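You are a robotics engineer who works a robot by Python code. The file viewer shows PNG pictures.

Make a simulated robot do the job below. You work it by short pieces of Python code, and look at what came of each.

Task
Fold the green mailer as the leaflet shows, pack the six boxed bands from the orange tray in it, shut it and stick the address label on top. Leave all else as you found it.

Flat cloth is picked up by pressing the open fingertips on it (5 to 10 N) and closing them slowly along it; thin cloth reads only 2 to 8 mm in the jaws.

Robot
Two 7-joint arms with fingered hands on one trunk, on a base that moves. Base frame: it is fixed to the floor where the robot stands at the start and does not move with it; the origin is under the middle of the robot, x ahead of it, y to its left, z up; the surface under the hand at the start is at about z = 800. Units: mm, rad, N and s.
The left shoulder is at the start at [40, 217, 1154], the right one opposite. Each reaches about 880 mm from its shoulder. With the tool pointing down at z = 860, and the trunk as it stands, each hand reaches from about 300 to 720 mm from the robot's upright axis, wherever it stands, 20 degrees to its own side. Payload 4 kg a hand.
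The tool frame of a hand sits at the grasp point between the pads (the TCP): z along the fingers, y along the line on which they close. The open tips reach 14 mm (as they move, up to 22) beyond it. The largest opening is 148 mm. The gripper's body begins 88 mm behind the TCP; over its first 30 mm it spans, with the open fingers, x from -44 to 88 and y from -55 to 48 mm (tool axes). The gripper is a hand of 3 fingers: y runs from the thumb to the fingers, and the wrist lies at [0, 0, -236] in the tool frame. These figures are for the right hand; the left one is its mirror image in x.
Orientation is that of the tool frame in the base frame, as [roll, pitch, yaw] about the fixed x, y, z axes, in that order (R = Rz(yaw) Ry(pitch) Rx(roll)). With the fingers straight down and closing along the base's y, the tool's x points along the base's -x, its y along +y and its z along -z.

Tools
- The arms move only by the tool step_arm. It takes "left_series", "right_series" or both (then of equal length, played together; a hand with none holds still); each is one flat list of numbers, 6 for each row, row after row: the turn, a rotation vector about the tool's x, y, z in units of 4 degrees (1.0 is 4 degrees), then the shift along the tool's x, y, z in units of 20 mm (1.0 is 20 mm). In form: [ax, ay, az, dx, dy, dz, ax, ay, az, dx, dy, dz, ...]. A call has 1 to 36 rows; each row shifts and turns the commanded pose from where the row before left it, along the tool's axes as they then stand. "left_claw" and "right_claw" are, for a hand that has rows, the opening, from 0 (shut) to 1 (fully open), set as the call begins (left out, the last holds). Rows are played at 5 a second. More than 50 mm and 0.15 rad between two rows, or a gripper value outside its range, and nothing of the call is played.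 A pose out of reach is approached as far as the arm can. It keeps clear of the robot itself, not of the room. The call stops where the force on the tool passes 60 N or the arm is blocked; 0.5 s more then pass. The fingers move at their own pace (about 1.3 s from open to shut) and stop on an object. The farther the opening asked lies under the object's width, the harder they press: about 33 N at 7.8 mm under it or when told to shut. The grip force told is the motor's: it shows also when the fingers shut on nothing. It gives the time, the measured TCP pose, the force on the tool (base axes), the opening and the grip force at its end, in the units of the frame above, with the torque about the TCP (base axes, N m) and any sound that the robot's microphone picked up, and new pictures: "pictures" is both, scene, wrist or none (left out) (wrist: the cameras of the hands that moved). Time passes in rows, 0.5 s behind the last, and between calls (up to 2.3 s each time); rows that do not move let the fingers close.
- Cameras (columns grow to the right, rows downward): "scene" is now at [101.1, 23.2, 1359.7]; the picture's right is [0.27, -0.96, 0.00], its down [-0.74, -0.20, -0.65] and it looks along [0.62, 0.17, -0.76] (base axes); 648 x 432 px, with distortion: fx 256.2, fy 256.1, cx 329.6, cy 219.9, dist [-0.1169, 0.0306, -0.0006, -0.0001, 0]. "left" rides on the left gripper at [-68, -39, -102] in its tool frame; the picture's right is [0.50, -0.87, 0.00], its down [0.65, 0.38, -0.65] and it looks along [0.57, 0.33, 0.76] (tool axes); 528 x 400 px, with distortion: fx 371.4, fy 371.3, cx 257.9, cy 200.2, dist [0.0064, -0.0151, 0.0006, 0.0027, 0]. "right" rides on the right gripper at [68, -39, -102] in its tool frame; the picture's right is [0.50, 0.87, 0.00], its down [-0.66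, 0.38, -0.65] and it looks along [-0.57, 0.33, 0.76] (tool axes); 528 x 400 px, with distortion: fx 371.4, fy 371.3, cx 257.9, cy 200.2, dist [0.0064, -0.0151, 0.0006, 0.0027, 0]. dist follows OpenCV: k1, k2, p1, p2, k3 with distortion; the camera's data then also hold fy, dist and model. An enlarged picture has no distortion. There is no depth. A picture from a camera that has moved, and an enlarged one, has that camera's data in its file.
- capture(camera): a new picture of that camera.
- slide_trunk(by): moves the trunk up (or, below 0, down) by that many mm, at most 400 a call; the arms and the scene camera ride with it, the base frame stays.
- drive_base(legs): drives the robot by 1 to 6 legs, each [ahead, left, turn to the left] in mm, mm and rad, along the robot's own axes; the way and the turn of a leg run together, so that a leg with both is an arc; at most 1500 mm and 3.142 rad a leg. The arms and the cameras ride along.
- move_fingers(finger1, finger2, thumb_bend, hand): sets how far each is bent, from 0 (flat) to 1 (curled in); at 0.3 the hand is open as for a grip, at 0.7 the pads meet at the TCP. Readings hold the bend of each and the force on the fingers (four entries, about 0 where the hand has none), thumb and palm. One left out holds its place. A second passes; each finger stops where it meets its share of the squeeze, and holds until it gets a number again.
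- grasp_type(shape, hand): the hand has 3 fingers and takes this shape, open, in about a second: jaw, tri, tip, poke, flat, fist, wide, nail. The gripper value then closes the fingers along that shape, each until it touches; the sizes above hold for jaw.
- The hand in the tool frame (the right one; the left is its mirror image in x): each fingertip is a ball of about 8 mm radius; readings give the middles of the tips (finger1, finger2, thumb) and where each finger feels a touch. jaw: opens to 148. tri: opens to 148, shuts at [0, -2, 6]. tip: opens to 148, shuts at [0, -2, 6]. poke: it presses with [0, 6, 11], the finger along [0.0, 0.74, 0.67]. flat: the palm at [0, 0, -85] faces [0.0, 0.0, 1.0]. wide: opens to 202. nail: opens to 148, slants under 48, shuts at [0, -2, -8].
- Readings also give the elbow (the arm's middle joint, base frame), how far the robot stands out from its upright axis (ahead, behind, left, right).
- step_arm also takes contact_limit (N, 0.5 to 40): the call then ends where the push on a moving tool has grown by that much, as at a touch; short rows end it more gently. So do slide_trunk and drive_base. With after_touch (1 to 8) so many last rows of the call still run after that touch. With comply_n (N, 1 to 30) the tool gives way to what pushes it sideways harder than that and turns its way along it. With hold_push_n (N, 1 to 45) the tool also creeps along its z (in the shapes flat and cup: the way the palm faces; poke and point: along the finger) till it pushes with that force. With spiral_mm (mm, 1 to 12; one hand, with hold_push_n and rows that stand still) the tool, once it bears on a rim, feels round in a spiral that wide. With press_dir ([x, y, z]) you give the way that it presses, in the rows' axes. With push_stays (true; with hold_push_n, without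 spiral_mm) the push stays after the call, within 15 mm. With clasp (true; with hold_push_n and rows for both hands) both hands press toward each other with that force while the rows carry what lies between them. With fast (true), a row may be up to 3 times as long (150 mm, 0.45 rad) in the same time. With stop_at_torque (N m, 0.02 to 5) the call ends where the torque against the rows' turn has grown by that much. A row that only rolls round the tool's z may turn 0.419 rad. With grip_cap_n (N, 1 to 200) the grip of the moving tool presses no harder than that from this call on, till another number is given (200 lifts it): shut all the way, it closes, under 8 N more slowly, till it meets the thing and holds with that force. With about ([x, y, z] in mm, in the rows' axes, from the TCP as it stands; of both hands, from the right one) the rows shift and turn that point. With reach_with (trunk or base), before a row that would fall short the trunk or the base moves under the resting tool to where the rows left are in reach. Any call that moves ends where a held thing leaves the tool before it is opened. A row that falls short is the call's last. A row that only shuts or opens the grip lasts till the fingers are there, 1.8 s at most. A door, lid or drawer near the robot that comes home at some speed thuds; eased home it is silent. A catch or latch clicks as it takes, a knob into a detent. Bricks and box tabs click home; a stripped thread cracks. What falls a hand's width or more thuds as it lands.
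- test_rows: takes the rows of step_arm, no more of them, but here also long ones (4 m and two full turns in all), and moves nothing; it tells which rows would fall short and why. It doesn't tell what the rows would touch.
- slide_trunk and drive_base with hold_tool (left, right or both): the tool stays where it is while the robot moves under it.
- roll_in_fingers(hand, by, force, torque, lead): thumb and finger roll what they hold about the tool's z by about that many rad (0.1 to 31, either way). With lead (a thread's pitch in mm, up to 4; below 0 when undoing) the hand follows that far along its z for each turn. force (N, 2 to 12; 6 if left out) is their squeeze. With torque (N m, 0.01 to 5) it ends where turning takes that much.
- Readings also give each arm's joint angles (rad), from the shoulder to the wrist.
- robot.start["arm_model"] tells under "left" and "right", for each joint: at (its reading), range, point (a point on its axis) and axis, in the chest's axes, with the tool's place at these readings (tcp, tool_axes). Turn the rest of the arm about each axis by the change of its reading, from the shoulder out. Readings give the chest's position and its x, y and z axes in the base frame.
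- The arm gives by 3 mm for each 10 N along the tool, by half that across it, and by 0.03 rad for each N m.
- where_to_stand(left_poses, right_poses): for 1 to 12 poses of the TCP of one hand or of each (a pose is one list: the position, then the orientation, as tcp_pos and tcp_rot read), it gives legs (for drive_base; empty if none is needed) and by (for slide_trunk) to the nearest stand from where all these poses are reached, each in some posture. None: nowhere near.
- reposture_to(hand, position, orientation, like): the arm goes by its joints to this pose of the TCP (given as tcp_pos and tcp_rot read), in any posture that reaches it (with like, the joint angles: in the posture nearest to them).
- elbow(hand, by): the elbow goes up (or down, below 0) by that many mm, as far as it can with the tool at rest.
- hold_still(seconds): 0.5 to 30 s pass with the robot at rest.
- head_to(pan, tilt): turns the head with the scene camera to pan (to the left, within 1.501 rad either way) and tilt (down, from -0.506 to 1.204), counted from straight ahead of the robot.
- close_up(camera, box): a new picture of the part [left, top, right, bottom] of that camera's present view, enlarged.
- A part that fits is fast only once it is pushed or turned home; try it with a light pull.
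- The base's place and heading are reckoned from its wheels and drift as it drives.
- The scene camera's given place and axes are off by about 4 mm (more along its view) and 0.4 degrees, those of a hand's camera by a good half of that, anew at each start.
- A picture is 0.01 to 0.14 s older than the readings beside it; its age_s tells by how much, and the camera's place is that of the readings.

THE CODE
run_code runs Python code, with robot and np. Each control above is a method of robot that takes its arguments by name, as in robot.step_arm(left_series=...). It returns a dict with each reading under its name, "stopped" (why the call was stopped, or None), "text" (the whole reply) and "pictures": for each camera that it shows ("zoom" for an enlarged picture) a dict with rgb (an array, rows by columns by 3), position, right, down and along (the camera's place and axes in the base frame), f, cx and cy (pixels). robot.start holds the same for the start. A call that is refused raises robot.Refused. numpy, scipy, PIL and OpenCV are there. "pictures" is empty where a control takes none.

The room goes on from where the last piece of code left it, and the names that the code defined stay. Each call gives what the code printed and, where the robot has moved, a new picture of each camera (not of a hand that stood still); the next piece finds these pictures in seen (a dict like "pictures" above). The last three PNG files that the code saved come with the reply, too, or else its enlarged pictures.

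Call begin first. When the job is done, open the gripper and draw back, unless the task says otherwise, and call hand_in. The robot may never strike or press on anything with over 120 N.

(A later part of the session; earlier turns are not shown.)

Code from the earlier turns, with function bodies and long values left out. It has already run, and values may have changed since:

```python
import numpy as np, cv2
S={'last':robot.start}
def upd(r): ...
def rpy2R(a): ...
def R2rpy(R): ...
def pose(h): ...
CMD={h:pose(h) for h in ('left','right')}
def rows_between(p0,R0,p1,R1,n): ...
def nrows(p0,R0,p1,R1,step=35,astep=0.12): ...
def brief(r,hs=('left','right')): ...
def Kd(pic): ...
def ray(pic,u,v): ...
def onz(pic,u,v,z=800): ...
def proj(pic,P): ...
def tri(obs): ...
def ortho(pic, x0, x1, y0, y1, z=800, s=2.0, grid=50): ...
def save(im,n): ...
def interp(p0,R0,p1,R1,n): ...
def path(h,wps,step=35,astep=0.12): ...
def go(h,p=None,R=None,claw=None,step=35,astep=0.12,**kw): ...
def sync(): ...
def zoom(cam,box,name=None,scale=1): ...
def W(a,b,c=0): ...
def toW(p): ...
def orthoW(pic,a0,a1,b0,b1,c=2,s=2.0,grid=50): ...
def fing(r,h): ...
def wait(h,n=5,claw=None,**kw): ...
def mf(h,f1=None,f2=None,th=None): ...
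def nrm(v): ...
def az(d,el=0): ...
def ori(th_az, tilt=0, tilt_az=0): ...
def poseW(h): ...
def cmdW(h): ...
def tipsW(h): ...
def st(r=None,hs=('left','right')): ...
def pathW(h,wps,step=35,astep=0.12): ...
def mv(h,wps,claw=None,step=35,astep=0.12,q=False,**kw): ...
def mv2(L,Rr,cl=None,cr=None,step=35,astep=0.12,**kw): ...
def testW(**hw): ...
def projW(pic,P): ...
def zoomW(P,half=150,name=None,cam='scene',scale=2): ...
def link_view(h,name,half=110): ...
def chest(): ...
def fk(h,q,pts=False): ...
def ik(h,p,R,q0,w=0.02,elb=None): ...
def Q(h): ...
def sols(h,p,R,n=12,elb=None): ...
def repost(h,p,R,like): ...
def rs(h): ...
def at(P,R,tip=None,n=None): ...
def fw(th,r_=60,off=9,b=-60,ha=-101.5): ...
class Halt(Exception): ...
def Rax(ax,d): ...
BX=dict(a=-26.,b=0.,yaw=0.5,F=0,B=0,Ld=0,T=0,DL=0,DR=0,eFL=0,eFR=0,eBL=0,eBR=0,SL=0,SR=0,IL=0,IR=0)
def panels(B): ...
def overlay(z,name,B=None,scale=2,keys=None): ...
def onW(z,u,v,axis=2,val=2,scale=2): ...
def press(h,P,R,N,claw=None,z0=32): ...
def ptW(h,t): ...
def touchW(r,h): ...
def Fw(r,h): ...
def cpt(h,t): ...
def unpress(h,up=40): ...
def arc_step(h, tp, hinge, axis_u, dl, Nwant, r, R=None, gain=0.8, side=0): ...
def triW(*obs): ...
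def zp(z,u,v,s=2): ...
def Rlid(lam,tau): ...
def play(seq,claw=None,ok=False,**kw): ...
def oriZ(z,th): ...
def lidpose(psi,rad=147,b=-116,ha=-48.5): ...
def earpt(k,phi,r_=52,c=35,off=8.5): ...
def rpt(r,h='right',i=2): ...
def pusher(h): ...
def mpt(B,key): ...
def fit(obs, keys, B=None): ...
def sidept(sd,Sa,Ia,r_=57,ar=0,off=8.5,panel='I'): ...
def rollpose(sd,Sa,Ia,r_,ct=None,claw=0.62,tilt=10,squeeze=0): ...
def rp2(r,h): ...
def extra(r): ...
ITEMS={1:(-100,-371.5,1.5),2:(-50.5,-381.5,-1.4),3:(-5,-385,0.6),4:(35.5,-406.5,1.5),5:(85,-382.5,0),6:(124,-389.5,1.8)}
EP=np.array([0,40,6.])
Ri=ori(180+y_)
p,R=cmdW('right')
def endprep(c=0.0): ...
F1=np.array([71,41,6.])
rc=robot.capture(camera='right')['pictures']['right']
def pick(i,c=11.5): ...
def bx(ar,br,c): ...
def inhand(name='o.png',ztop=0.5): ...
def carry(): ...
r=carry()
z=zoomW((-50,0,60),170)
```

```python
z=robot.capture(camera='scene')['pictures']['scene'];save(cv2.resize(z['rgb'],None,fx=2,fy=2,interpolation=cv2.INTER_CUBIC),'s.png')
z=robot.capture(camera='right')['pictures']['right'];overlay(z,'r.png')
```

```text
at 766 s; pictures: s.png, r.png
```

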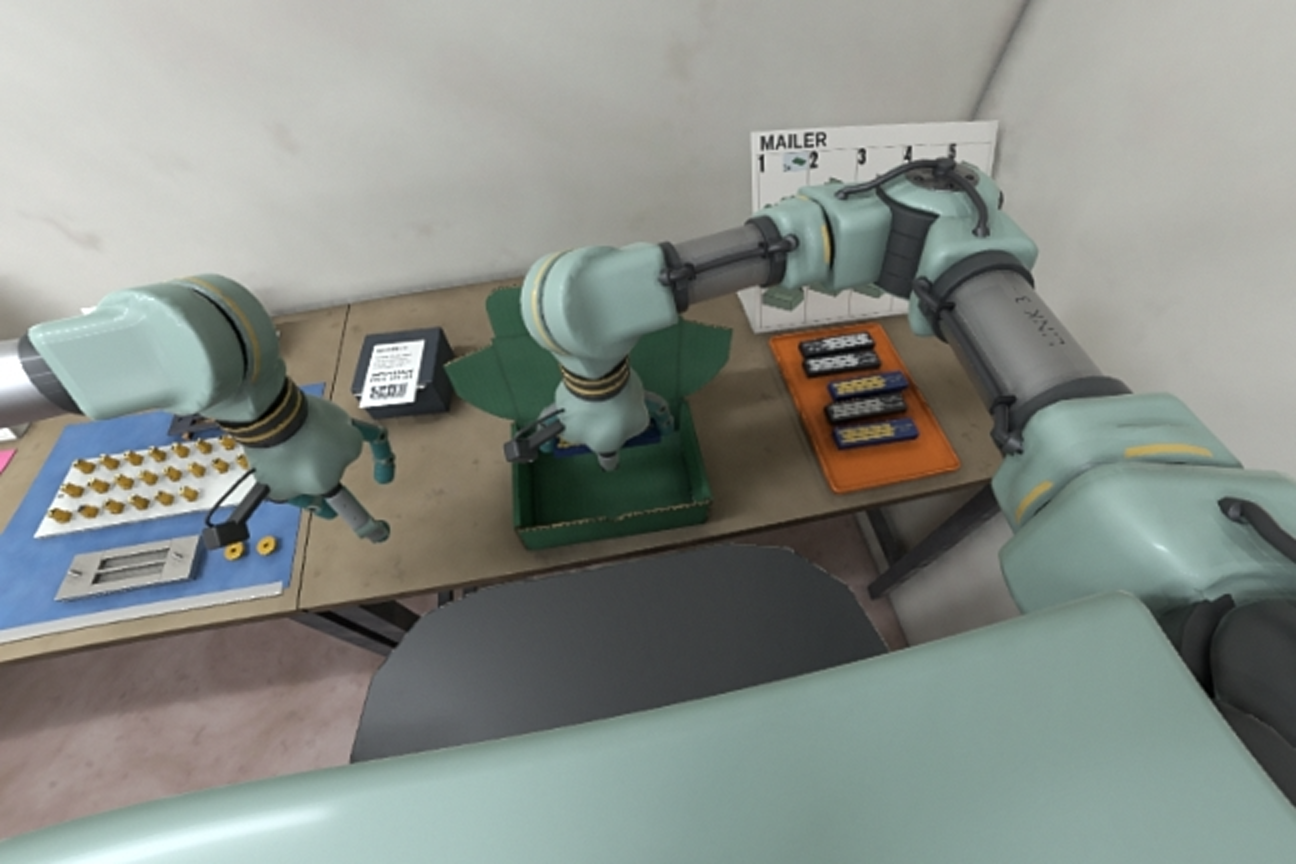

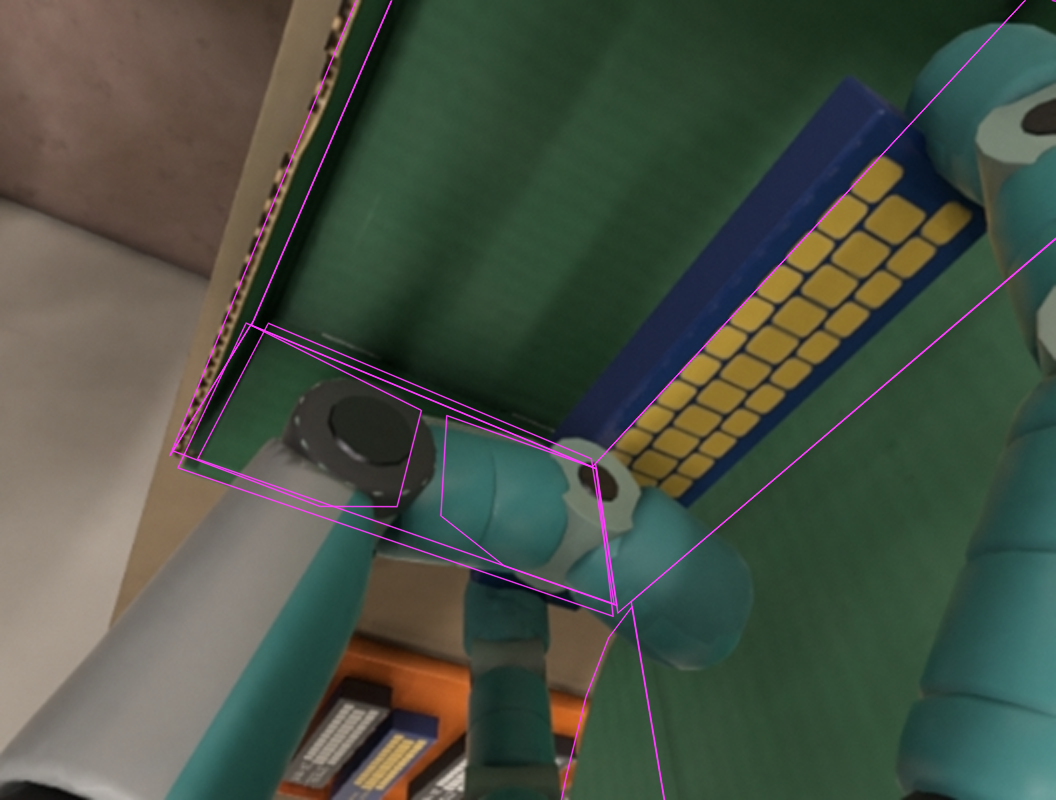

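```python
def lower(ar,c=12,dy=4.5,db=0):
    Rb=ori(180+BX['yaw'])
    r=mv('right',[at(bx(ar+dy-8,db,112),Rb,EP)],q=True,step=20)
    r=mv('right',[at(bx(ar+dy-8,db,c+22),Rb,EP,n=8)],q=True,contact_limit=3);rp2(r,'right')
    if r['stopped']: raise Halt('touch')
    r=mv('right',[at(bx(ar+dy,db,c+18),Rb,EP,n=3),(None,None,1)],q=True,contact_limit=2);rp2(r,'right')
    if r['stopped']: raise Halt('touch')
    return r
r=lower(53)
st(r,['right'])
```

```text
f [-6.5 70.3 33.2] [-10.7 -65.3  34.1] th [-16.8   1.6  80.2] F [ 0.3  0.4 -0.7] w 67.6 [12.6 12.6  0.1] []
f [ 0.7 69.9 30. ] [ -3.  -65.7  31.1] th [-9.2  1.2 77.1] F [-0.  -0.2 -0.7] w 67.6 [12.7 12.5  0.1] []
R tcp [-36.    2.7  35.5] z [0.0, -0.01, -1.0] F [-0.  -0.2 -0.7] w 67.6 ff [12.7, 12.5, 0.1, 0.1] tips [[0.7, 69.9, 30.0], [-3.0, -65.7, 31.1], [-9.2, 1.2, 77.1]] err 1.9
  > right_touch: [[62.3, 34.9, 2.9], [-63.2, 34.9, 3.4], -]
at 772 s; pictures: scene, right
```

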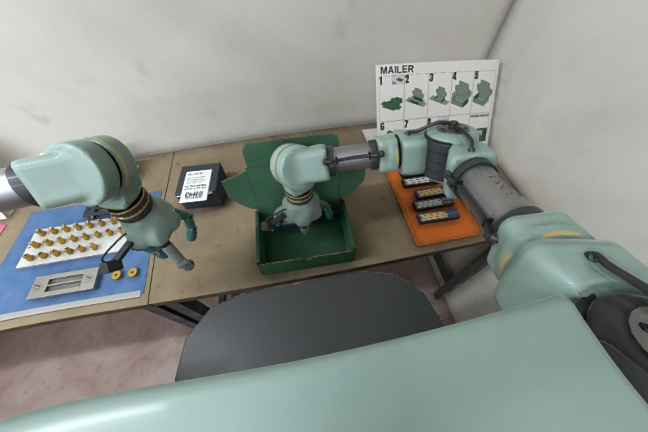

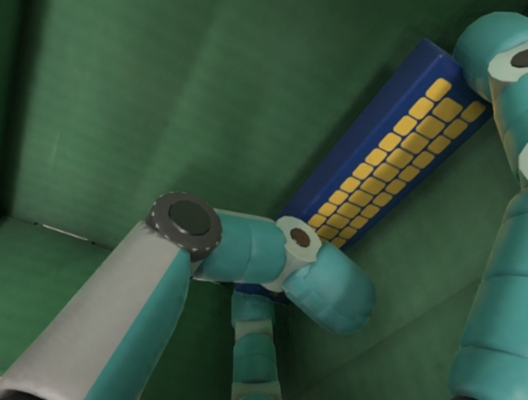

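```python
def setdown(ar,c=12,dy=4.5,db=0):
    Rb=ori(180+BX['yaw'])
    r=mv('right',[at(bx(ar+dy,db,c+5),Rb,EP,n=4),at(bx(ar+dy,db,c-2.5),Rb,EP,n=10),(None,None,2)],q=True,contact_limit=1.5);rp2(r,'right');print(r['stopped'])
    return r
def release(up=100):
    S['holding']=False
    r=mf('right',0.25,0.25);r=upd(robot.hold_still(seconds=0.5));rp2(r,'right');CMD['right']=pose('right')
    p,R=cmdW('right')
    r=mv('right',[(p+[0,0,20],None,4),(p+[-6,0,up],None)],q=True,step=20);rp2(r,'right')
r=setdown(53)
```

```text
R tcp [-36.1   4.   16.6] z [0.0, -0.0, -1.0] F [ 0.4 -0.5  0.3] w 67.8 ff [12.9, 12.7, 0.1, 0.1] tips [[0.7, 71.2, 11.3], [-3.3, -64.4, 12.1], [-8.5, 3.4, 58.4]] err 0.0
STOPPED stopped in row 14 (right hand): the force on the tool changed by as much as was asked; the commanded pose now lies on the row's line, as far along as the tool got
  > right_touch: [[63.0, 35.1, 2.5], [-62.7, 35.4, 2.6], -]
f [ 0.7 71.2 11.3] [ -3.3 -64.4  12.1] th [-8.5  3.4 58.4] F [ 0.4 -0.5  0.3] w 67.8 [12.9 12.7  0.1] []
stopped in row 14 (right hand): the force on the tool changed by as much as was asked; the commanded pose now lies on the row's line, as far along as the tool got
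at 775 s; pictures: scene, right
```

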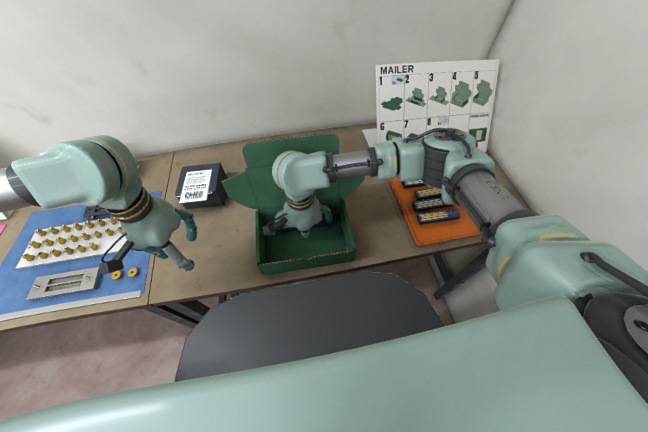

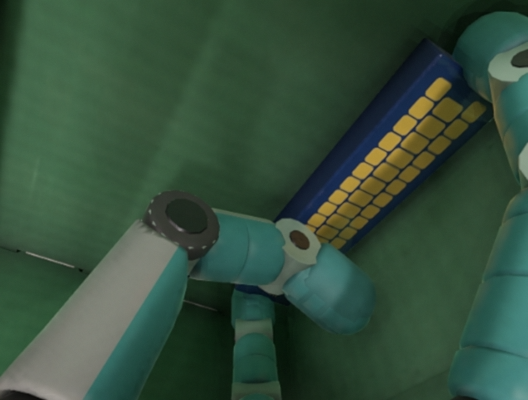

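```python
def release(up=100,op=0.28):
    S['holding']=False
    r=mf('right',op,op);r=upd(robot.hold_still(seconds=0.5));rp2(r,'right');CMD['right']=pose('right')
    p,R=cmdW('right')
    r=mv('right',[(p+[0,0,20],None,4),(p+[-6,0,up],None)],q=True,step=20);rp2(r,'right');extra(r)
release()
```

```text
f [ 7.8 75.5 11.1] [  3.7 -69.9  12.3] th [-9.6  3.3 58. ] F [-0.1  0.  -0.1] w 72.8 [0. 0. 0.] []
f [  3.2  74.1 111.1] [ -1.  -71.3 112.2] th [-12.7   1.8 158.4] F [ 0.5 -0.4  0. ] w 72.9 [0. 0. 0.] []
at 779 s; pictures: scene, right
```

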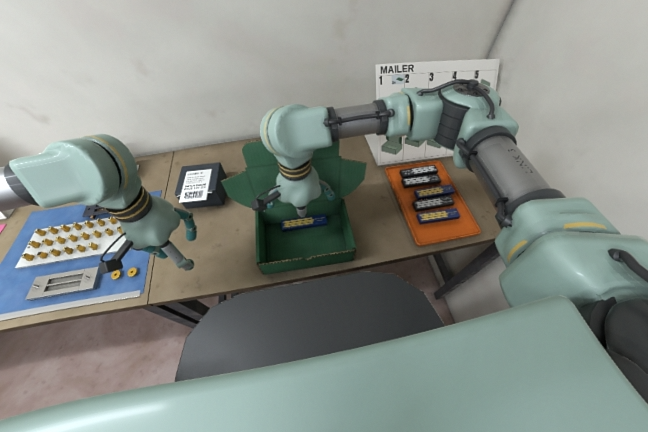

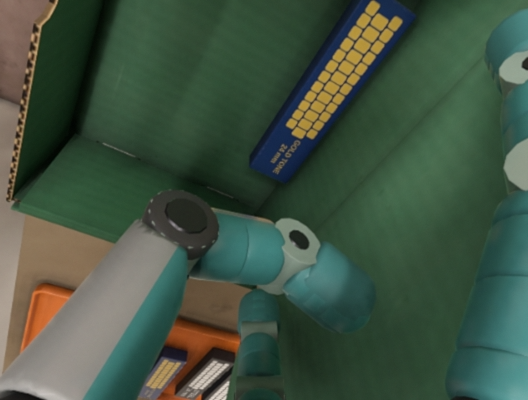

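```python
z=zoomW((20,-385,10),230);save(orthoW(z,-150,180,-500,-270,c=16.5,s=3.0,grid=50),'o.png')
def toTray(i):
    a_,b_,y_=ITEMS[i];Rb=ori(180+BX['yaw']);Ri=ori(180+y_)
    r=mv('right',[at(bx(10,0,112),Rb,EP),at(bx(0,-250,112),Rb,EP),at((a_,b_,100),Ri,EP)],q=True,step=35)
    return r
r=toTray(2)
```

```text
at 783 s; pictures: scene, right, o.png
```

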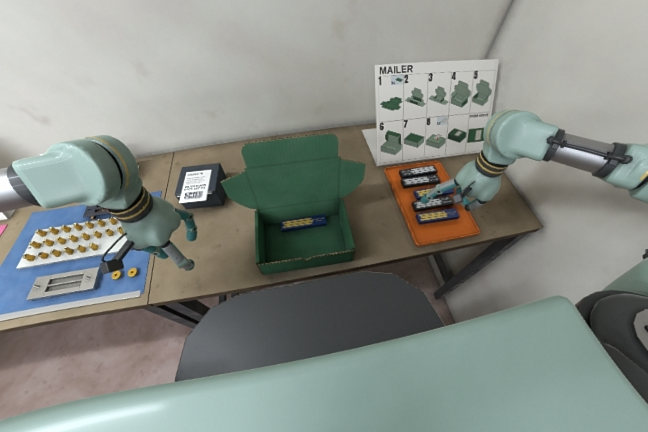

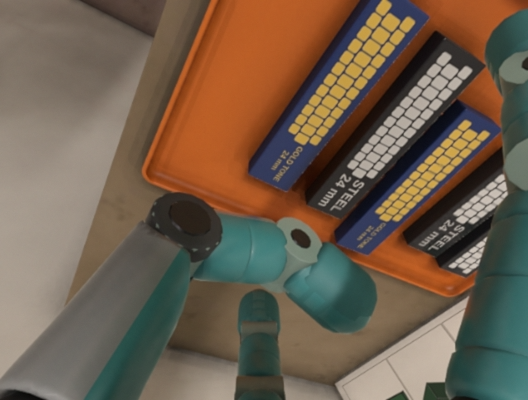

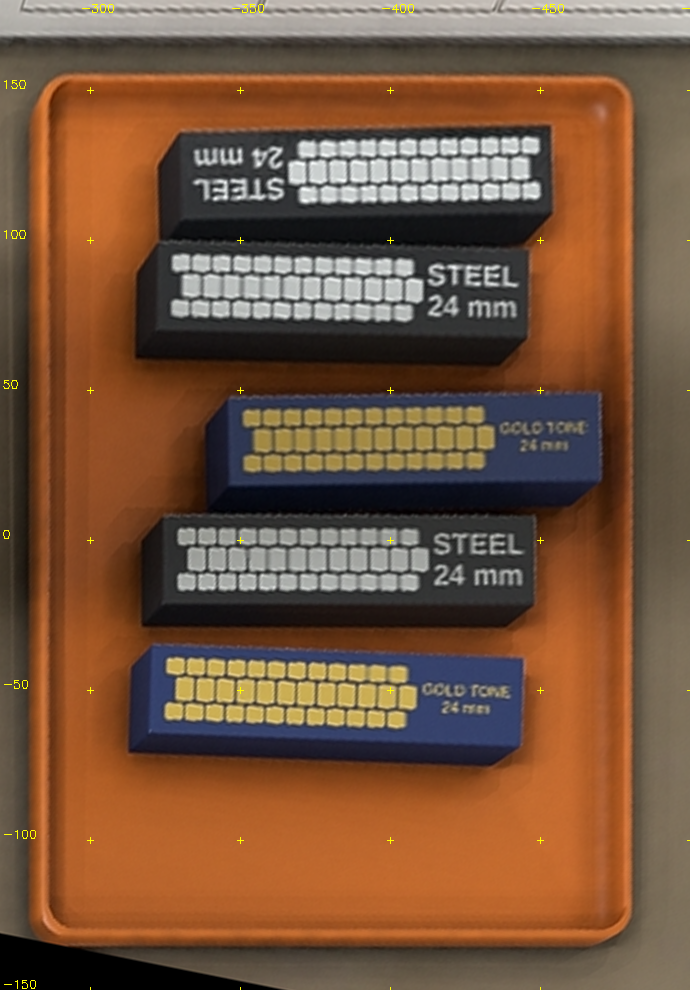

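```python
def pick(i,c=11.5,op=0.27):
    a_,b_,y_=ITEMS[i];Ri=ori(180+y_)
    r=mv('right',[at((a_,b_,45),Ri,EP)],q=True)
    r=mf('right',op,op);rs('right')
    r=mv('right',[at((a_,b_,26),Ri,EP,n=2),(None,None,2)],q=True);rp2(r,'right')
    r=mv('right',[at((a_,b_,c),Ri,EP,n=4),(None,None,1)],q=True,contact_limit=3);rp2(r,'right')
    if r['stopped'] or max(r['right_finger forces'][:2])>0.6: raise Halt('touch on descent')
    r=mf('right',0.42,0.42);r=upd(robot.hold_still(seconds=0.5));rp2(r,'right');print(r['right_fingertips'][:2],r.get('right_touch'))
    S['holding']=True
    r=mv('right',[at((a_,b_,c+25),Ri,EP,n=4),(None,None,3)],q=True);rp2(r,'right');print(r['right_fingertips'][:2],r.get('right_touch'))
    return r
r=pick(2);im=inhand()
```

```text
f [ -47.6 -309.1   26.6] [ -50.9 -457.2   25.9] th [ -64.6 -382.    72.5] F [-0.2 -0.1  0.2] w 73.2 [0. 0. 0.] []
f [ -46.4 -309.6   12.7] [ -49.7 -457.8   12. ] th [ -64.4 -383.4   57.8] F [0.5 0.2 0. ] w 73.7 [0.  0.  0.1] []
f [ -54.4 -315.5   11. ] [ -57.6 -452.4   12.2] th [ -63.1 -383.6   57.4] F [ 0.5  0.4 -0.4] w 66.7 [13.1 13.   0. ] []
[[67.5, 35.1, 5.9], [-69.4, 34.9, 4.4]] [[61.2, 35.3, 3.6], [-63.0, 35.5, 2.6], None]
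f [ -54.7 -316.8   37.1] [ -57.5 -452.7   38.2] th [ -62.9 -383.9   83.4] F [ 0.   0.1 -1. ] w 66.6 [13.1 13.2  0. ] []
[[66.6, 34.7, 5.8], [-69.4, 34.9, 4.4]] [[60.9, 35.2, 3.9], [-63.4, 35.2, 2.1], None]
at 792 s; pictures: scene, right, o.png
```

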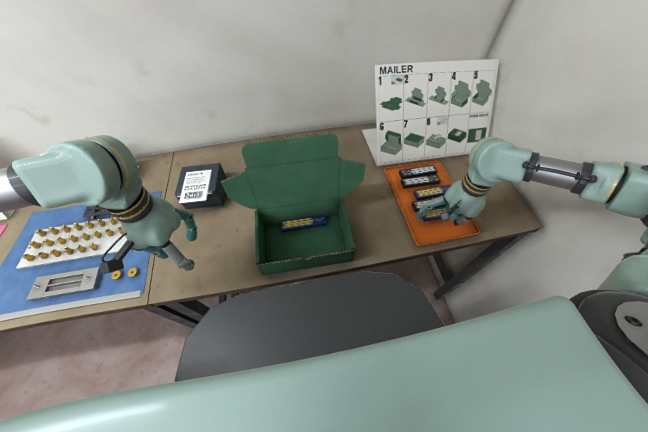

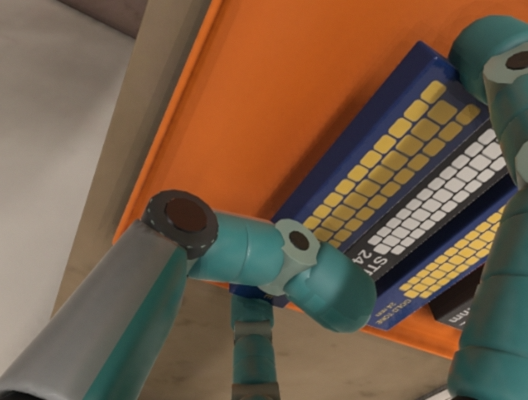

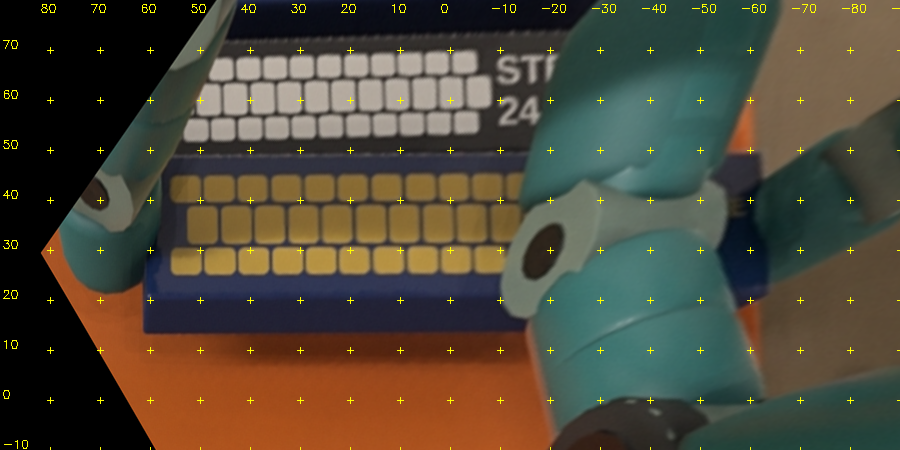

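```python
r=carry();r=lower(21.5,dy=5);r=setdown(21.5,dy=5)
T=tipsW('right');print(T)
if T[0][2]<14.5: release()
```

```text
f [-45.8  69.6 111.5] [-49.4 -66.4 112.6] th [-54.5   2.5 157.7] F [ 0.   0.1 -0.9] w 66.6 [13.1 13.1  0. ] []
[[66.6, 34.7, 5.8], [-69.4, 34.9, 4.4]] [[61.0, 34.6, 4.1], [-64.2, 34.8, 1.8], None]
f [-38.1  70.   34.7] [-42.3 -65.9  35.9] th [-47.2   3.   81. ] F [-0.3  0.5 -0.3] w 66.5 [13.1 13.1  0. ] []
f [-30.   70.2  30.3] [-34.2 -65.7  31.5] th [-39.1   3.2  76.6] F [-0.2 -0.3 -1.2] w 66.6 [13.1 13.1  0.1] []
R tcp [-66.3   4.5  16.4] z [0.0, 0.0, -1.0] F [ 0.3  0.3 -0.5] w 66.6 ff [13.1, 13.2, 0.0, 0.0] tips [[-29.4, 69.9, 10.9], [-33.7, -66.0, 11.9], [-38.5, 2.8, 57.1]] err 0.0
STOPPED stopped in row 14 (right hand): the force on the tool changed by as much as was asked; the commanded pose now lies on the row's line, as far along as the tool got
  > right_touch: [[61.4, 34.5, 3.7], [-63.4, 35.1, 1.7], -]
f [-29.4  69.9  10.9] [-33.7 -66.   11.9] th [-38.5   2.8  57.1] F [ 0.3  0.3 -0.5] w 66.6 [13.1 13.2  0. ] []
stopped in row 14 (right hand): the force on the tool changed by as much as was asked; the commanded pose now lies on the row's line, as far along as the tool got
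[[-29.4  69.9  10.9]
 [-33.7 -66.   11.9]
 [-38.5   2.8  57.1]]
f [-23.5  76.8  12.9] [-26.9 -71.5  11.8] th [-38.8   2.7  58.1] F [-0.   0.2 -0.1] w 72.8 [0.1 0.  0.1] []
f [-26.9  76.8 111.2] [-32.1 -71.9 110.4] th [-43.3   3.  157.7] F [-0.4 -0.   0. ] w 73.4 [0.1 0.  0. ] []
at 810 s; pictures: scene, right
```

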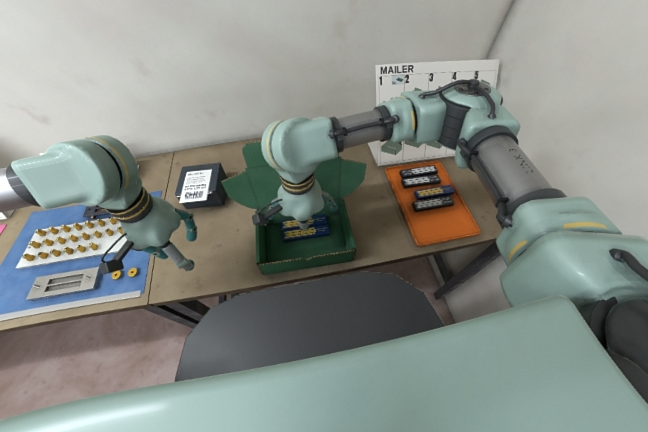

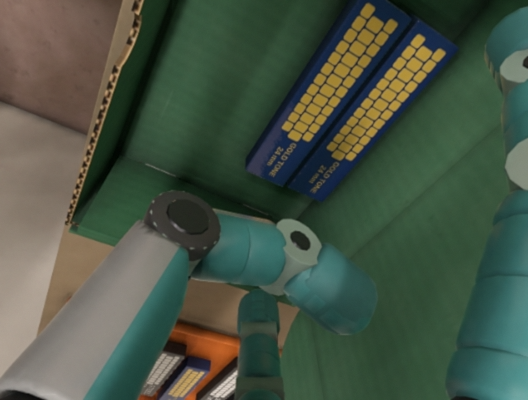

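```python
r=toTray(3);r=pick(3);im=inhand()
```

```text
f [  -3.  -311.8   28.4] [  -1.  -461.3   28.1] th [ -18.6 -386.7   74.8] F [ 0.3 -0.1 -0.1] w 73.3 [0.  0.1 0. ] []
f [  -3.2 -309.1   13.8] [  -1.1 -458.6   13.5] th [ -18.7 -384.    60.2] F [-0.2 -1.  -0.9] w 73.4 [0. 0. 0.] []
f [ -10.1 -314.9   13.5] [  -7.7 -451.7   13.3] th [ -18.7 -384.1   59.9] F [ 0.1 -0.6  0.2] w 68.6 [8.4 8.5 0. ] []
[[68.8, 35.4, 4.9], [-68.0, 36.9, 4.9]] [[63.1, 36.7, 3.2], [-61.7, 37.4, 3.3], None]
f [  -9.7 -316.1   38.3] [  -7.3 -452.9   37.7] th [ -18.4 -385.4   84.5] F [-0.1  0.4 -0.9] w 68.6 [8.5 8.5 0.1] []
[[68.8, 35.4, 4.9], [-68.0, 36.9, 4.9]] [[62.6, 36.4, 3.5], [-61.5, 37.3, 2.2], None]
at 824 s; pictures: scene, right, o.png
```

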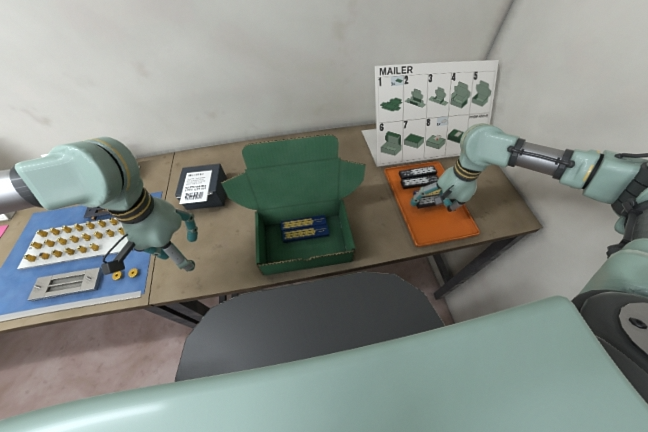

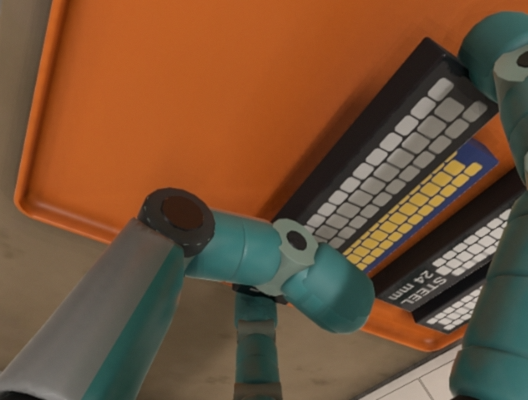

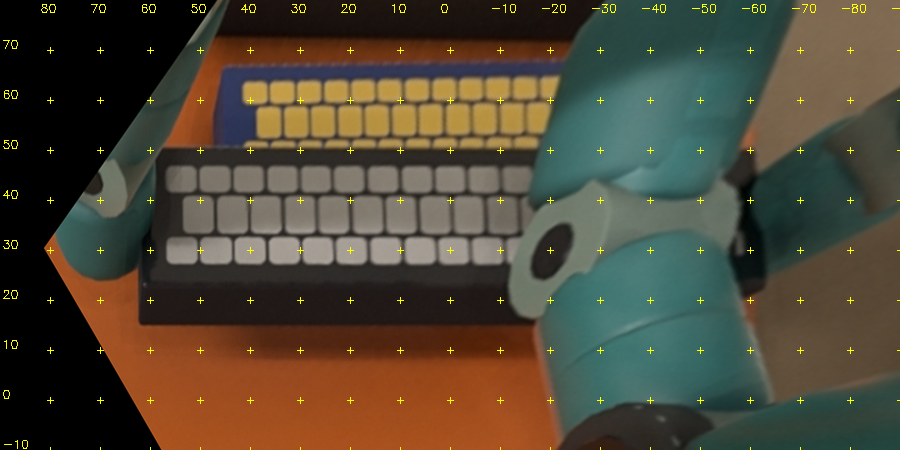

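```python
def lower(ar,c=12,dy=4.5,db=0,off=8):
    Rb=ori(180+BX['yaw'])
    r=mv('right',[at(bx(ar+dy-off,db,112),Rb,EP)],q=True,step=20)
    r=mv('right',[at(bx(ar+dy-off,db,c+22),Rb,EP,n=8)],q=True,contact_limit=2.5);rp2(r,'right')
    if r['stopped']: raise Halt('touch')
    r=mv('right',[at(bx(ar+dy,db,c+18),Rb,EP,n=3),(None,None,1)],q=True,contact_limit=2);rp2(r,'right')
    if r['stopped']: raise Halt('touch')
    return r
r=carry();r=lower(-10.5,dy=3.5,off=0)
```

```text
f [-45.3  73.4 114.9] [-48.  -63.4 114.1] th [-56.6   4.4 160.9] F [ 0.2  0.2 -1. ] w 68.6 [8.4 8.4 0.1] []
[[68.8, 35.4, 4.9], [-68.0, 36.9, 4.9]] [[62.9, 35.8, 2.3], [-62.7, 37.4, 3.3], None]
f [-61.1  75.2  37.5] [-63.9 -61.6  37.4] th [-72.4   6.4  83.9] F [ 0.4  0.  -0.7] w 68.5 [8.4 8.4 0. ] []
f [-62.5  76.1  33. ] [-65.3 -60.7  32.6] th [-73.7   7.3  79.2] F [ 0.1  0.1 -1.6] w 68.5 [8.5 8.4 0. ] []
at 834 s; pictures: scene, right
```

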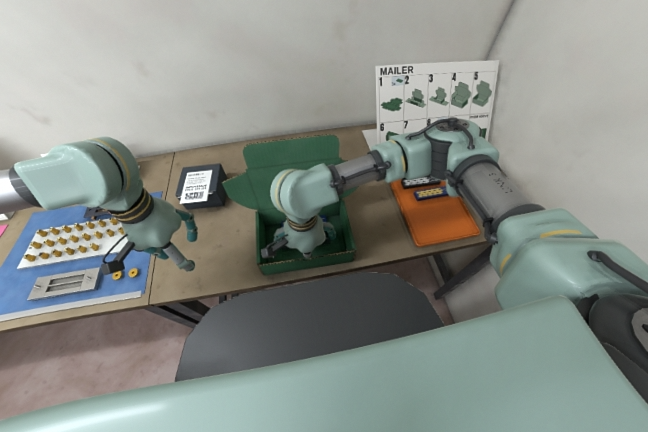

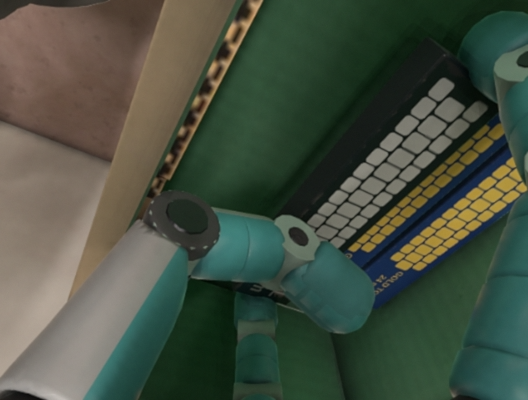

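```python
r=setdown(-10.5,dy=3.5);extra(r)
```

```text
R tcp [-100.1    8.3   30.6] z [-0.0, 0.0, -1.0] F [ 0.1 -0.4 -1. ] w 70.4 ff [8.4, 8.4, 0.1, 0.1] tips [[-62.7, 76.0, 25.9], [-65.3, -60.8, 25.5], [-74.0, 7.5, 77.1]] err 0.0
STOPPED stopped in row 4 (right hand): the force on the tool changed by as much as was asked; the commanded pose now lies on the row's line, as far along as the tool got
  > right_touch: [[63.1, 36.9, 3.0], [-62.5, 37.1, 3.5], -]
f [-62.7  76.   25.9] [-65.3 -60.8  25.5] th [-74.    7.5  77.1] F [ 0.1 -0.4 -1. ] w 70.4 [8.4 8.4 0.1] []
stopped in row 4 (right hand): the force on the tool changed by as much as was asked; the commanded pose now lies on the row's line, as far along as the tool got
  >> stopped in row 4 (right hand): the force on the tool changed by as much as was asked; the commanded pose now lies on the row's line, as far along as the tool got
at 836 s; pictures: scene, right
```

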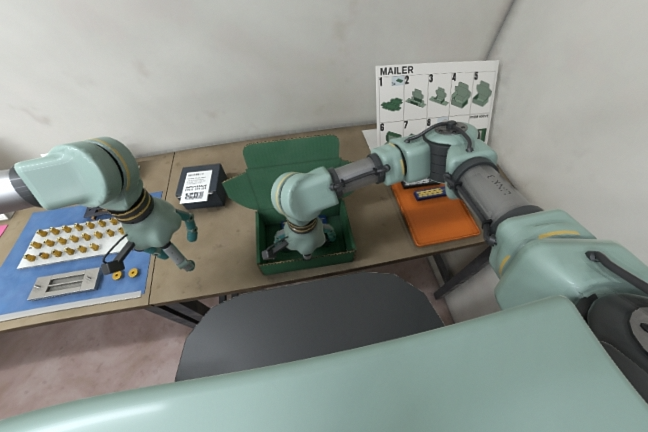

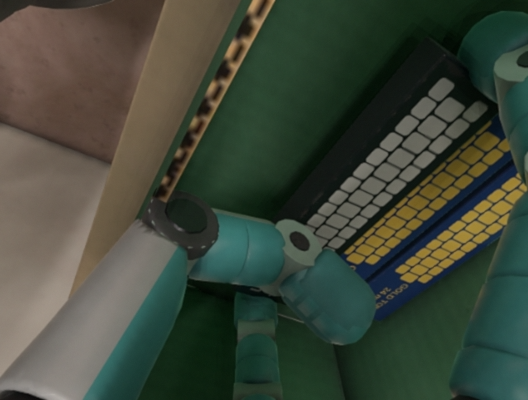

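```python
z=zoomW((-100,5,60),130,'z.png');r=upd(robot.hold_still(seconds=0.6));st(r,['right']);fing(r,'right')
```

```text
R tcp [-99.9   8.4  30.9] z [0.0, 0.0, -1.0] F [ 0.2  0.1 -0.9] w 69.4 ff [8.4, 8.5, 0.3, 0.0] tips [[-62.4, 76.1, 26.3], [-65.1, -60.7, 25.9], [-74.9, 8.0, 75.3]] err 0.4
  > right_touch: [[63.0, 36.5, 3.4], [-62.2, 37.0, 2.5], [-4.8, -31.1, -33.1]]
fingers [0.33, 0.33, 1.0] [[68.8, 35.4, 4.9], [-68.0, 36.9, 4.9], [0.5, 25.1, -44.4]] 69.4
at 836 s; pictures: scene, z.png
```

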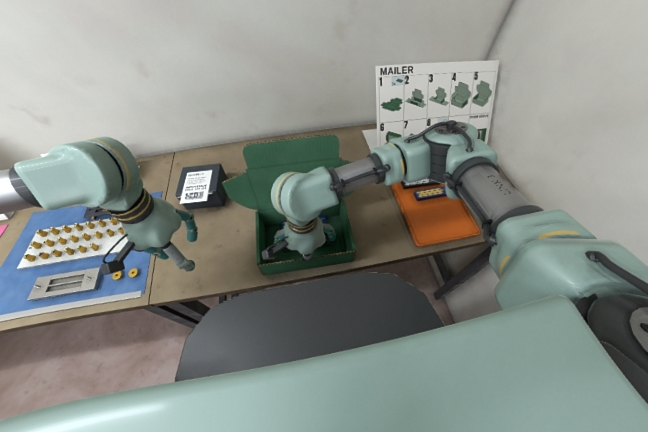

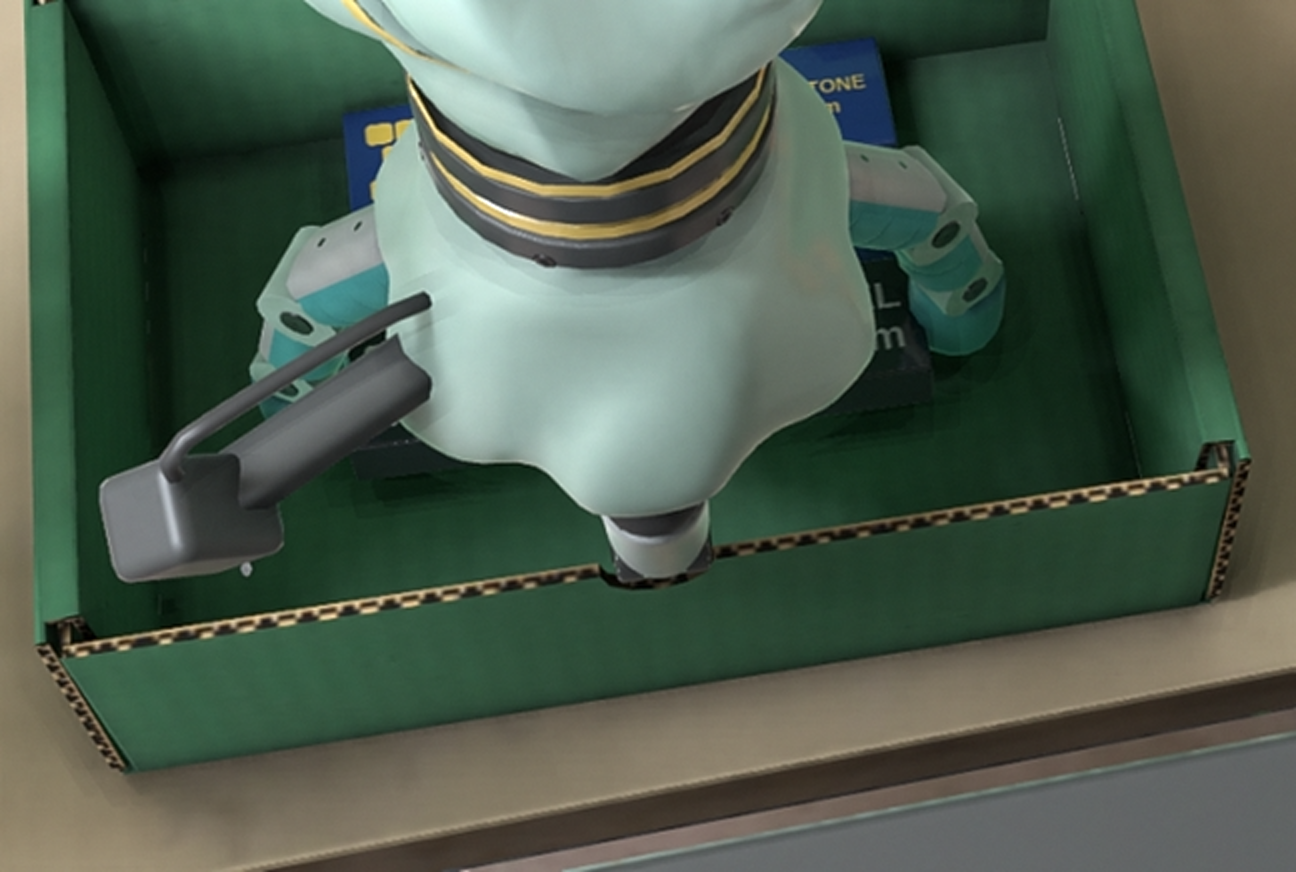

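```python
Rt=ori(180+BX['yaw'],8,180)
r=mv('right',[at(bx(-8,1,27),Rt,EP,n=4),(None,None,1)],q=True);rp2(r,'right');print(r['right_touch'])
r=mv('right',[at(bx(-8,1,19),Rt,EP,n=4),at(bx(-8,1,11.5),Rt,EP,n=10),(None,None,2)],q=True,contact_limit=1.8);rp2(r,'right');print(r['right_touch'])
```

```text
f [-64.8  72.4  28.6] [-67.6 -64.3  29. ] th [-70.3   4.5  79.2] F [ 0.4  0.3 -0.7] w 69.4 [8.4 8.5 0.1] []
[[63.4, 36.1, 3.1], [-62.0, 36.8, 3.0], None]
f [-64.3  73.5  14. ] [-67.1 -63.3  14.4] th [-69.9   5.5  64.5] F [-0.3 -0.2  0.2] w 69.2 [8.2 8.4 0. ] []
[[63.4, 36.1, 2.1], [-61.9, 37.5, 3.1], None]
at 841 s; pictures: scene, right
```

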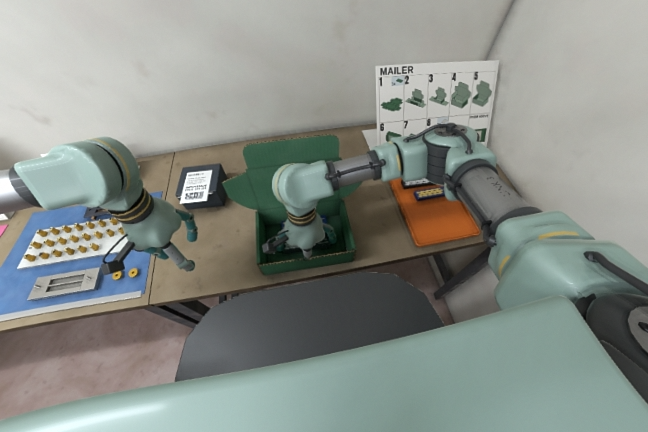

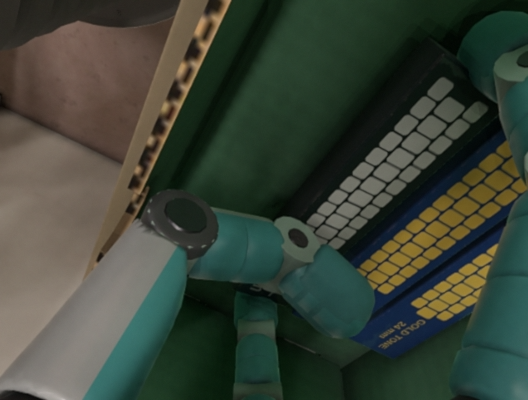

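```python
release()
z=zoomW((-54,5,10),140,'z.png')
r=toTray(4)
```

```text
f [-57.5  77.3  12.6] [-62.  -69.5  13.7] th [-67.2   5.2  61.4] F [-0.6 -0.2  0.2] w 72.8 [0.  0.  0.1] []
f [-63.9  77.6 111.8] [-68.4 -69.3 112.9] th [-73.6   5.4 160.6] F [-1.4 -0.5  0.2] w 72.7 [0.1 0.  0.1] []
at 850 s; pictures: scene, right, z.png
```

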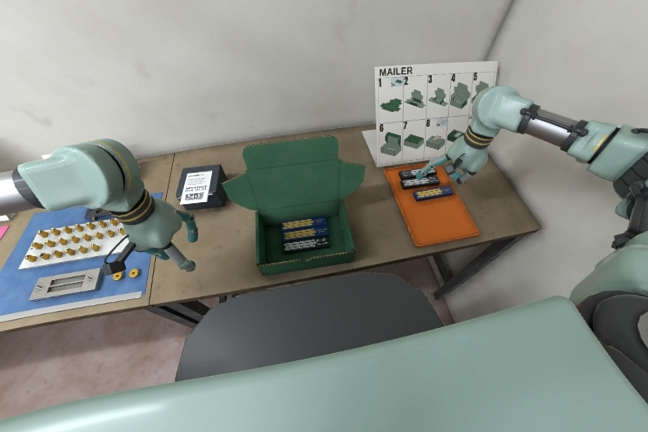

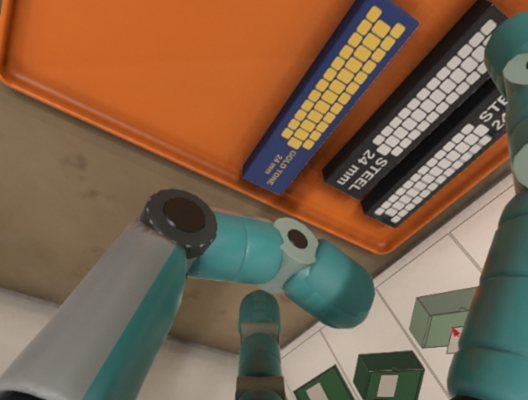

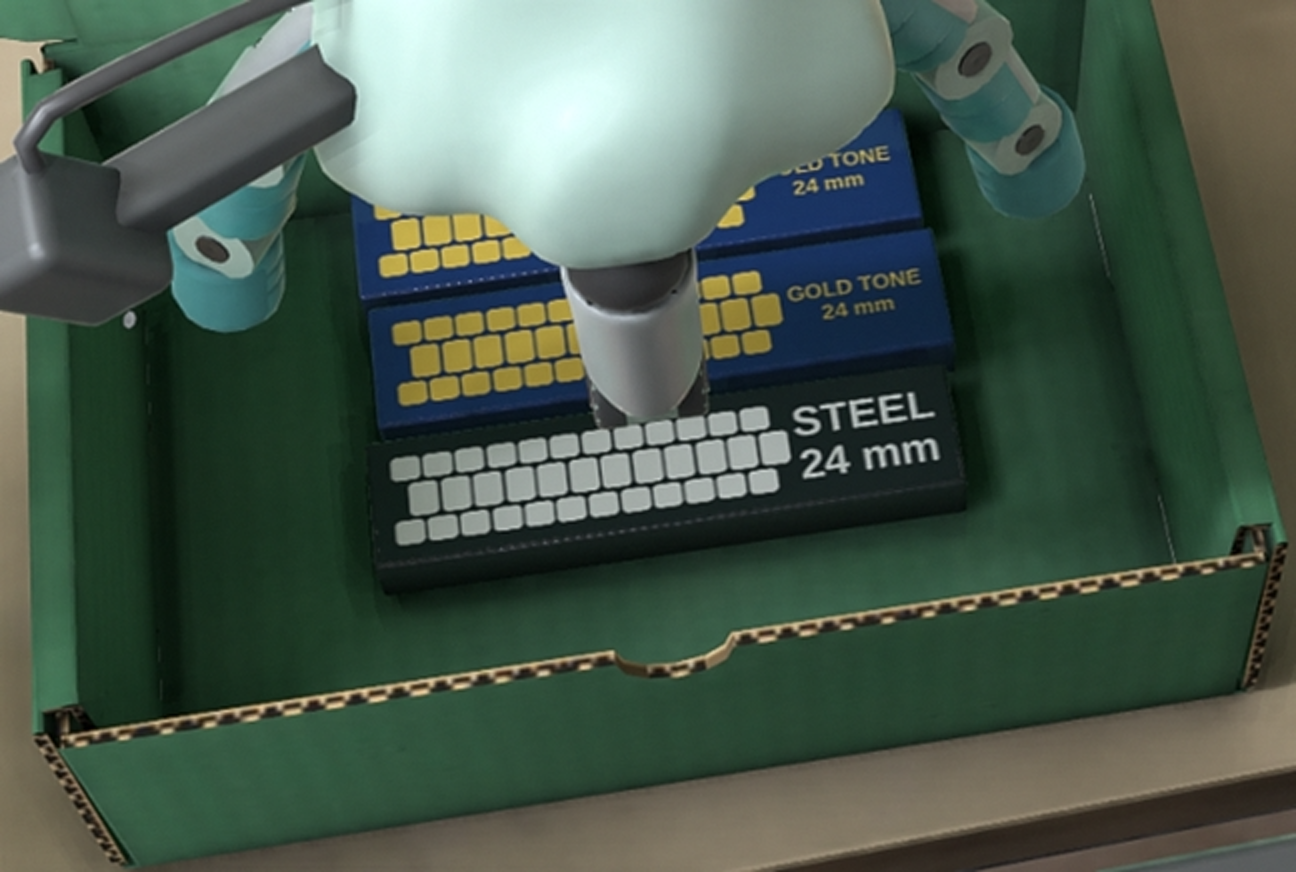

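```python
Ri=ori(181.5)
r=mv('right',[at((32.5,-408.5,40),Ri,EP)],q=True);rs('right')
r=mv('right',[at((32.5,-408.5,26),Ri,EP,n=2),(None,None,2)],q=True);rp2(r,'right')
r=mv('right',[at((32.5,-408.5,19),Ri,EP,n=4),(None,None,1)],q=True,contact_limit=2.5);rp2(r,'right')
```

```text
f [  32.8 -336.3   27.1] [  36.6 -483.1   28.2] th [  20.  -409.4   73.8] F [-0.1  0.1 -0.2] w 71.9 [0. 0. 0.] []
f [  33.5 -336.3   18.3] [  37.5 -483.1   19.5] th [  20.3 -409.9   66.3] F [-0.5  0.  -0.2] w 72.6 [0.1 0.3 0. ] []
at 854 s; pictures: scene, right
```

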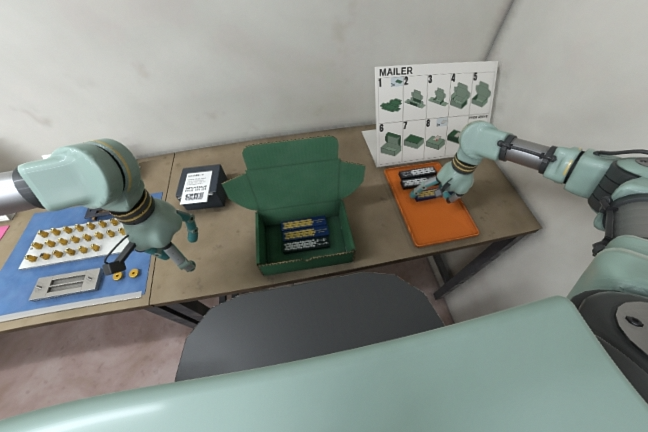

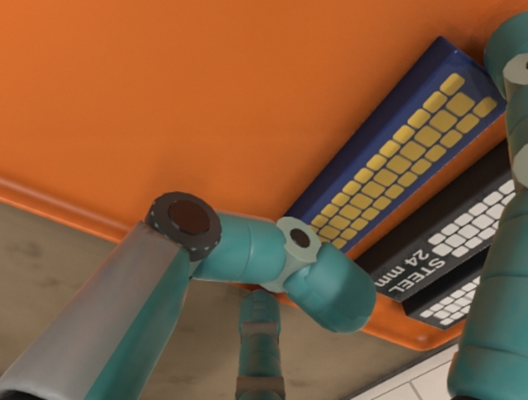

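```python
r=mv('right',[at((32.5,-398,19),Ri,EP,n=4),at((32.5,-392,16.5),Ri,EP,n=3),at((32.5,-385,13.5),Ri,EP,n=3),at((32.5,-378,13),Ri,EP,n=3),(None,None,1)],q=True,contact_limit=3);rp2(r,'right');print(r.get('right_touch'))
im=inhand(ztop=2.5)
```

```text
f [  33.8 -306.7   13.6] [  37.2 -451.9   13.9] th [  21.5 -379.7   58.5] F [-0.6 -0.9 -0.2] w 71.0 [0. 0. 0.] []
None
at 858 s; pictures: scene, right, o.png
```

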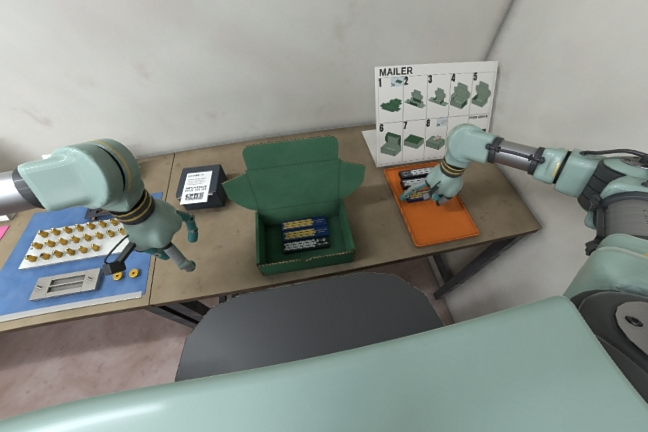

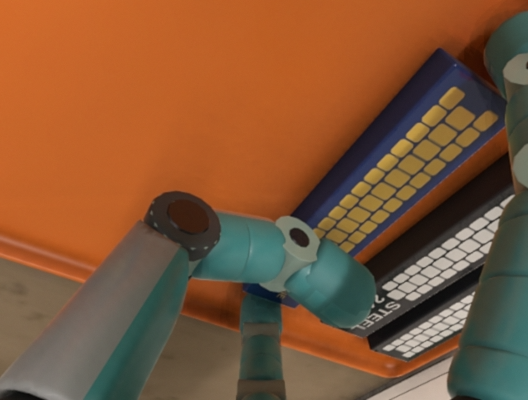

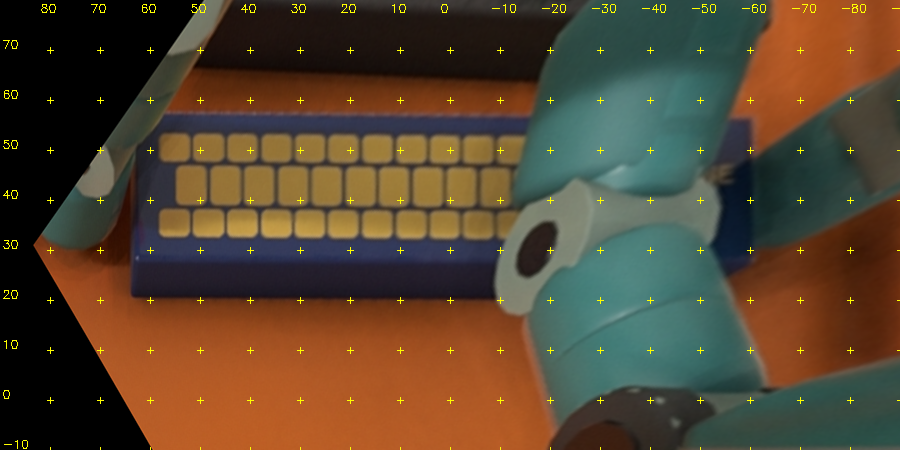

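```python
r=mv('right',[at((35.5,-379.5,11.5),Ri,EP,n=3),(None,None,1)],q=True,contact_limit=3);rp2(r,'right')
r=mf('right',0.42,0.42);r=upd(robot.hold_still(seconds=0.5));rp2(r,'right');print(r['right_fingertips'][:2],r.get('right_touch'))
S['holding']=True
r=mv('right',[at((35.5,-379.5,36.5),Ri,EP,n=4),(None,None,3)],q=True);rp2(r,'right');print(r['right_fingertips'][:2],r.get('right_touch'))
im=inhand()
```

```text
f [  35.  -307.    10.8] [  38.4 -453.1   11.5] th [  22.9 -379.9   55.7] F [-0.1 -0.4  1. ] w 70.7 [0.2 0.  0. ] []
f [  28.2 -314.5   11.7] [  34.  -450.7   12.3] th [  24.3 -380.3   55.9] F [0.  0.9 1.4] w 65.0 [9.5 7.1 0.1] []
[[65.9, 34.9, 5.4], [-70.4, 37.1, 4.7]] [[62.0, 37.1, 5.5], [-65.8, 36.5, 0.8], None]
f [  29.4 -315.8   33.4] [  34.2 -451.4   35.9] th [  24.6 -380.9   79.3] F [-0.1 -0.1 -0.9] w 64.8 [7.9 8.  0.1] []
[[65.3, 35.9, 6.7], [-70.4, 37.1, 4.7]] [[60.1, 34.8, 3.2], [-65.2, 36.9, 0.4], None]
at 863 s; pictures: scene, right, o.png
```

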